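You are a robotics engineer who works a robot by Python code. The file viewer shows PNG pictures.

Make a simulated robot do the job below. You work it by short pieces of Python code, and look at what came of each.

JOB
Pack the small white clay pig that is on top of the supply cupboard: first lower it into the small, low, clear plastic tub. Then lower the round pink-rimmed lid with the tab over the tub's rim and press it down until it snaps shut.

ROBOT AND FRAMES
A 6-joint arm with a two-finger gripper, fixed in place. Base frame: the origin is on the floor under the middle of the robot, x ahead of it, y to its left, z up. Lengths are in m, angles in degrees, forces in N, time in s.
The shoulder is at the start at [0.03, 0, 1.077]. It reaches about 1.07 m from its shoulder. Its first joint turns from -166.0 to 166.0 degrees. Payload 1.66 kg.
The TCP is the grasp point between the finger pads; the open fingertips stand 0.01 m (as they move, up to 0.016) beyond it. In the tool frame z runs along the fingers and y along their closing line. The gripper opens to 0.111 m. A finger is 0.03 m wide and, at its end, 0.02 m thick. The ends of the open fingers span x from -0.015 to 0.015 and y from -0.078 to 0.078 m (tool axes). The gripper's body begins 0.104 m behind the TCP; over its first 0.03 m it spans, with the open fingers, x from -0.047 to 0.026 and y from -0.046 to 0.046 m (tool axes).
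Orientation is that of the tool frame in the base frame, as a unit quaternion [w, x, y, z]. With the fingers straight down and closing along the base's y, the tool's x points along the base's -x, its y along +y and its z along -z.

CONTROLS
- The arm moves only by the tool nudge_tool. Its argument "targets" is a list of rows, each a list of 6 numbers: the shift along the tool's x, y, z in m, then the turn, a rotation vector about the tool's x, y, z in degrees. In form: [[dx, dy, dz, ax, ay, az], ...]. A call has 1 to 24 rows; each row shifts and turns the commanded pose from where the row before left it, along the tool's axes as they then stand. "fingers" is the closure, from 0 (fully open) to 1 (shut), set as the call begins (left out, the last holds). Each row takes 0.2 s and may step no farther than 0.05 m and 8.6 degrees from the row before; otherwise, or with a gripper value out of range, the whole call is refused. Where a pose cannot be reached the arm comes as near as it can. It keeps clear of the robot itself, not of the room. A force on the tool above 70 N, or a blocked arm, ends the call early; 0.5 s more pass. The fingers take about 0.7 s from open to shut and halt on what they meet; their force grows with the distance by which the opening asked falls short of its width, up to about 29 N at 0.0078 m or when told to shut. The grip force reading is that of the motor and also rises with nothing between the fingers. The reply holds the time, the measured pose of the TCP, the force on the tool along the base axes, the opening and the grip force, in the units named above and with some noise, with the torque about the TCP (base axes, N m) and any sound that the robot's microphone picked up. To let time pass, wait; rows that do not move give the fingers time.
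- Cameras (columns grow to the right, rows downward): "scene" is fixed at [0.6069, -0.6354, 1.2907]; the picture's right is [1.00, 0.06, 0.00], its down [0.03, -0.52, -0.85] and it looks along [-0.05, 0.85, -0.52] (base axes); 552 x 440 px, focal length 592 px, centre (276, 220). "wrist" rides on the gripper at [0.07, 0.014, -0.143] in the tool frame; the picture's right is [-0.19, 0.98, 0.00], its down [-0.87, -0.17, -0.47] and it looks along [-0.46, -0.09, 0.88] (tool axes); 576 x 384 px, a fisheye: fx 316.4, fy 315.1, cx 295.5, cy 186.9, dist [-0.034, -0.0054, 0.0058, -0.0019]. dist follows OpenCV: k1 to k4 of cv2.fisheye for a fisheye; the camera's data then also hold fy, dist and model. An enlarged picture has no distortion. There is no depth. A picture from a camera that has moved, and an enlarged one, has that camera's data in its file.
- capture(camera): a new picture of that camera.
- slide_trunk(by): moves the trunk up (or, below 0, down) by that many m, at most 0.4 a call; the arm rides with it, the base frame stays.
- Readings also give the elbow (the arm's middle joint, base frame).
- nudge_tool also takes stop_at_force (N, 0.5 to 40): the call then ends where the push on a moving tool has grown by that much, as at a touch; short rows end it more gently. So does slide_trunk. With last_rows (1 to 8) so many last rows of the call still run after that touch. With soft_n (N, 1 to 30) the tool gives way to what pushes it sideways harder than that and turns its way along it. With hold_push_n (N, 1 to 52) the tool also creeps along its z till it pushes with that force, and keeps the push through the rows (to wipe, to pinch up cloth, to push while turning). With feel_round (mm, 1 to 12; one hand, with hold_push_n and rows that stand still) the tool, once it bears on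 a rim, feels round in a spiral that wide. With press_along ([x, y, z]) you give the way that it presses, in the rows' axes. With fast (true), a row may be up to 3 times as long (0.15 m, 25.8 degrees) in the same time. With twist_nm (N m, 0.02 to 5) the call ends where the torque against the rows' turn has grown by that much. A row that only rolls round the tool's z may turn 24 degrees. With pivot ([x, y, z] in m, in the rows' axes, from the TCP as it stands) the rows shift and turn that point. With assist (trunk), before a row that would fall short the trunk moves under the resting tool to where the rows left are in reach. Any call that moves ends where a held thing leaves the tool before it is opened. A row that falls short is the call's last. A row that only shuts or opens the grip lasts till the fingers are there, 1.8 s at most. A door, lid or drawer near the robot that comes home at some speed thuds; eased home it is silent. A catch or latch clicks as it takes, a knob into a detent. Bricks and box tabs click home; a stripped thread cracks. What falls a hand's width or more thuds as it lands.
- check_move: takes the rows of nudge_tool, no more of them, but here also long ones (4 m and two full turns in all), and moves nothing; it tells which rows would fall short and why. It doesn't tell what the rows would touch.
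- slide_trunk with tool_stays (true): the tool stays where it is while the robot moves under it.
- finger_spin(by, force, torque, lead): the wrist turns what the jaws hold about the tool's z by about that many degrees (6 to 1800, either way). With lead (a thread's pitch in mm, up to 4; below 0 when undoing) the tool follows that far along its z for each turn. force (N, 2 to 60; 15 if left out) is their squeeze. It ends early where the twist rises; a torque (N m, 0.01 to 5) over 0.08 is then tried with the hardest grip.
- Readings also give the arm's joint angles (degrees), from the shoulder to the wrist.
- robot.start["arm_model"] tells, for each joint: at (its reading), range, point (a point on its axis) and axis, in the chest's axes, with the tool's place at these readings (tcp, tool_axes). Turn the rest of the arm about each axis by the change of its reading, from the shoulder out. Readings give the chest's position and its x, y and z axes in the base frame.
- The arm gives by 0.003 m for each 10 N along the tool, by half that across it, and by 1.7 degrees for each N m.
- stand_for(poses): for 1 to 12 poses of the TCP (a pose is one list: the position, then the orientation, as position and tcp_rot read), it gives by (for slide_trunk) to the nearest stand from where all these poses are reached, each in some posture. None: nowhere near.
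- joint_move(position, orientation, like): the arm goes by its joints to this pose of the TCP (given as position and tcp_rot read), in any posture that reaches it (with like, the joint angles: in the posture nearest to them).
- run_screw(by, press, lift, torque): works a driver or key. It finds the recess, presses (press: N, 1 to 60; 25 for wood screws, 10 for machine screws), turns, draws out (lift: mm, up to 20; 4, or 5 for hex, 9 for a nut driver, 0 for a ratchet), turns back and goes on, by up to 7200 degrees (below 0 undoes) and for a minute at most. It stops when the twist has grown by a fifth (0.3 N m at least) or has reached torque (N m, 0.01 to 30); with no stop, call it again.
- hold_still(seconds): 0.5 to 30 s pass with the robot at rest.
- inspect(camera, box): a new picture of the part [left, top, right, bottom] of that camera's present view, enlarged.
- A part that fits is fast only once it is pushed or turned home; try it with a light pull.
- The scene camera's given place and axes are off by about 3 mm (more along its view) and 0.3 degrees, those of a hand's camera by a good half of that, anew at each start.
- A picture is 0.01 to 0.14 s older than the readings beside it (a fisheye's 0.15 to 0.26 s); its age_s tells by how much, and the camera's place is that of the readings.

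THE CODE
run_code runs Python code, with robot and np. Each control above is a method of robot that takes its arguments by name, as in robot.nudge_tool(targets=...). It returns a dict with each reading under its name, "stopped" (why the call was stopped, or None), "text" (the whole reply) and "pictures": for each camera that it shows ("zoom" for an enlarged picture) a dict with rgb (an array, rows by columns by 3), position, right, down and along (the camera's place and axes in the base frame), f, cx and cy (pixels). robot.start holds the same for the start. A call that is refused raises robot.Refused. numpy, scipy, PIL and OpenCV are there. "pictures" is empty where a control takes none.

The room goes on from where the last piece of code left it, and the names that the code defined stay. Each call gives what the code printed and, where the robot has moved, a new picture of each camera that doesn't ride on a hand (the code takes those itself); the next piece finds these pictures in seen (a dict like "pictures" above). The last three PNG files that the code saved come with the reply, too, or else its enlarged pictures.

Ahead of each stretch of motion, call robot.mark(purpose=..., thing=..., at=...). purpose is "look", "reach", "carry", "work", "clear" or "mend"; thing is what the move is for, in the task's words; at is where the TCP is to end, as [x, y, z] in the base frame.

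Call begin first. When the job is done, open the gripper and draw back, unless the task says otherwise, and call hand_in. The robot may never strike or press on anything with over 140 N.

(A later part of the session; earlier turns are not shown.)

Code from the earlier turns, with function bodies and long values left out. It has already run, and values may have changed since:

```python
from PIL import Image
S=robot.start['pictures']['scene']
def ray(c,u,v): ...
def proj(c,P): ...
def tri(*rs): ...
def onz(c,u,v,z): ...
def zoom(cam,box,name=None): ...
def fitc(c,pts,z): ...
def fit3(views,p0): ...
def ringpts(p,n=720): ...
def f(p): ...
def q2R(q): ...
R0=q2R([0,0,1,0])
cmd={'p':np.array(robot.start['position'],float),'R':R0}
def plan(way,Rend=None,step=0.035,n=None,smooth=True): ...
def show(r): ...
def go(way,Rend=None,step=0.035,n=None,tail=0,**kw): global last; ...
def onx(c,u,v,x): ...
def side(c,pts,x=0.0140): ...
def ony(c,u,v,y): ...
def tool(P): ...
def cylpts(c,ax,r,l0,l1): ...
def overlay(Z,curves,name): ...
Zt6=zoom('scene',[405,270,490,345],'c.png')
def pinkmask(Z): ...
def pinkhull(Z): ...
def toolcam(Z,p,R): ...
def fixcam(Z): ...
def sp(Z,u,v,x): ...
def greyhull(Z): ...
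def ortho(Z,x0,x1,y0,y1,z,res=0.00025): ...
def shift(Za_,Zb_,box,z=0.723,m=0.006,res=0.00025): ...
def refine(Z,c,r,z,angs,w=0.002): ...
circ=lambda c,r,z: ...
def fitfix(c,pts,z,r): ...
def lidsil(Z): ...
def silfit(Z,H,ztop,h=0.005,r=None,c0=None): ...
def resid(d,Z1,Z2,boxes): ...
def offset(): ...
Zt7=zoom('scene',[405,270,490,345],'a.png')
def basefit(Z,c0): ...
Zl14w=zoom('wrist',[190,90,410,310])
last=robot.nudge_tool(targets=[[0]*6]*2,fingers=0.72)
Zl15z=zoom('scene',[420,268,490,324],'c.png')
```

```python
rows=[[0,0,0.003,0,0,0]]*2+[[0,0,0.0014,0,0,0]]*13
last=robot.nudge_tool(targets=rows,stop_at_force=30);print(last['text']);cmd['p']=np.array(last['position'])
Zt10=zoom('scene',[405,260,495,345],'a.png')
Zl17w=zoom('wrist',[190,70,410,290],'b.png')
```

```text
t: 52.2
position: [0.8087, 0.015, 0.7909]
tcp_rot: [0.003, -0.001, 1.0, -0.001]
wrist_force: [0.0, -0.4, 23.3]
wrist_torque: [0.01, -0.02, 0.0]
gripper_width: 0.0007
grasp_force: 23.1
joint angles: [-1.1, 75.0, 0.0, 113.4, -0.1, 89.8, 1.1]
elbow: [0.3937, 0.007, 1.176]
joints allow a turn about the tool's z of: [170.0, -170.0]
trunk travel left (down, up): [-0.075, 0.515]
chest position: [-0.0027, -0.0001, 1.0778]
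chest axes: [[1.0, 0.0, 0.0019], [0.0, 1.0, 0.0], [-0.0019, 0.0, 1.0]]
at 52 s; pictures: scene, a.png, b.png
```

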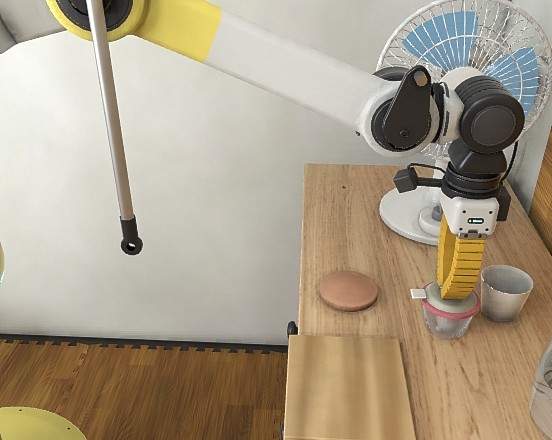

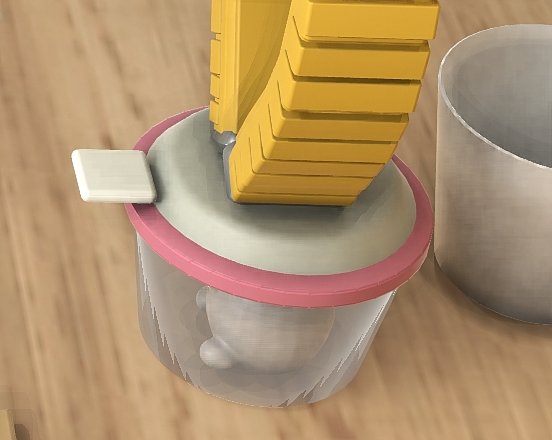

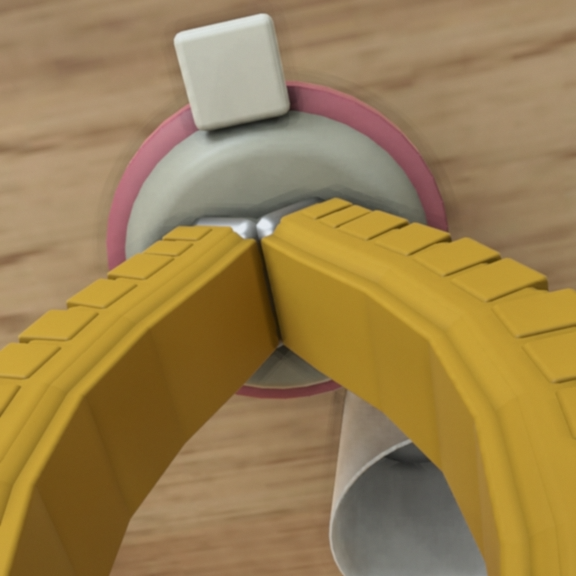

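```python
cmd['p']=np.array([0.8095,0.015,0.803-0.0242])
robot.mark(purpose='clear',thing='round pink-rimmed lid with the tab',at=[0.70,-0.01,0.93])
go([cmd['p']+[0,0,0.035]],n=4)
go([[0.80,0.013,0.87],[0.70,-0.01,0.93]],fingers=0.0)
Zt11=zoom('scene',[405,265,495,345],'a.png')
Wf=robot.capture(camera='wrist')['pictures']['wrist']
uv=proj(Wf,[.8095,.015,.76])[0];print(uv)
Zfw2=zoom('wrist',[int(uv[0]-55),int(uv[1]-55),int(uv[0]+55),int(uv[1]+55)],'b.png')
Sf=robot.capture(camera='scene')['pictures']['scene']
Image.fromarray(np.hstack([S['rgb'][:,276:],Sf['rgb'][:,276:]])).resize((1104,880)).save('c.png')
for z in (.777,.778,.779,.780):print(z,silfit(Zt11,lidsil(Zt11),z,c0=(.805,.013))[0]-[.8052,.0159,0])
print('base',basefit(Zt11,(.8051,.0171)))
```

```text
t: 53.3
position: [0.8078, 0.0152, 0.8011]
tcp_rot: [0.002, -0.001, 1.0, -0.001]
wrist_force: [-1.0, 0.3, 0.9]
wrist_torque: [0.01, 0.0, -0.02]
gripper_width: 0.0049
grasp_force: 2.5
joint angles: [-1.1, 73.7, 0.0, 112.4, -0.1, 89.8, 1.1]
elbow: [0.3848, 0.0065, 1.1809]
joints allow a turn about the tool's z of: [170.0, -170.0]
trunk travel left (down, up): [-0.075, 0.515]
chest position: [0.0008, -0.0012, 1.0777]
chest axes: [[1.0, 0.0, 0.0006], [0.0, 1.0, 0.0], [-0.0006, 0.0, 1.0]]
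stopped in row 4: the held thing left the tool; the commanded pose is now the measured one
t: 55.3
position: [0.7024, -0.0102, 0.9303]
tcp_rot: [0.003, -0.001, 1.0, -0.001]
wrist_force: [-0.7, 0.0, -0.2]
wrist_torque: [0.01, 0.01, -0.01]
gripper_width: 0.1106
grasp_force: 0.3
joint angles: [0.9, 45.1, 0.0, 117.9, -0.1, 89.7, -0.9]
elbow: [0.295, -0.0068, 1.3433]
joints allow a turn about the tool's z of: [170.0, -170.0]
trunk travel left (down, up): [-0.075, 0.515]
chest position: [0.0012, -0.0013, 1.0777]
chest axes: [[1.0, 0.0, 0.0001], [0.0, 1.0, 0.0001], [-0.0001, -0.0001, 1.0]]
[334.9201 188.7987]
0.777 [0.0006 0.0018 0.0391]
0.778 [0.0002 0.0005 0.0391]
0.779 [-0.0002 -0.0007  0.039 ]
0.78 [-0.0005 -0.002   0.0389]
base (array([0.8054, 0.017 ]), np.float64(0.0014782597983937044))
at 55 s; pictures: scene, a.png, b.png, c.png
```

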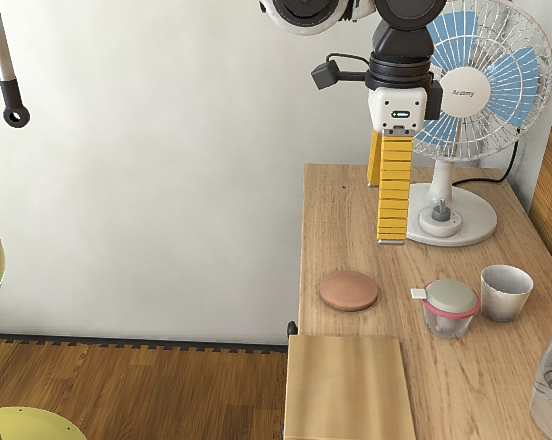

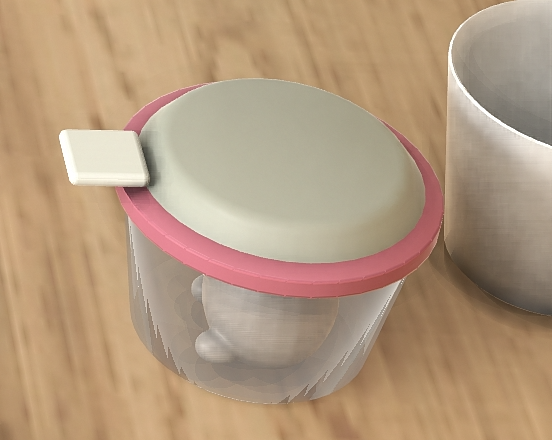

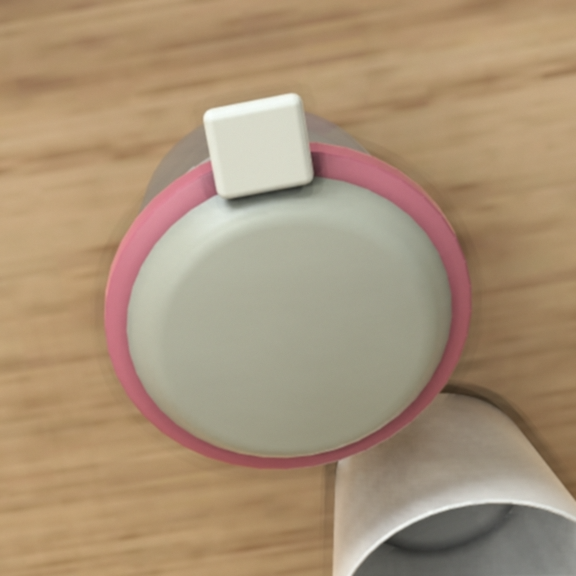

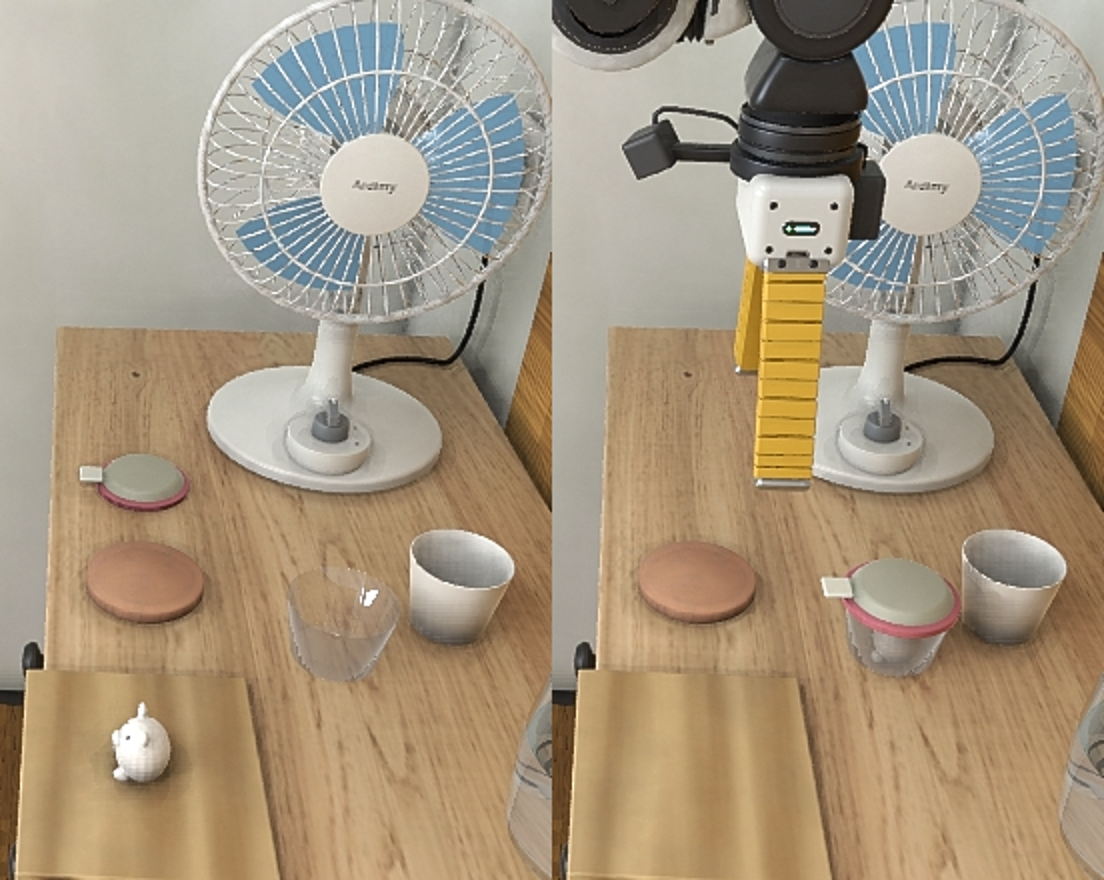

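Request:
hand_in()

```text
Handed in.
```

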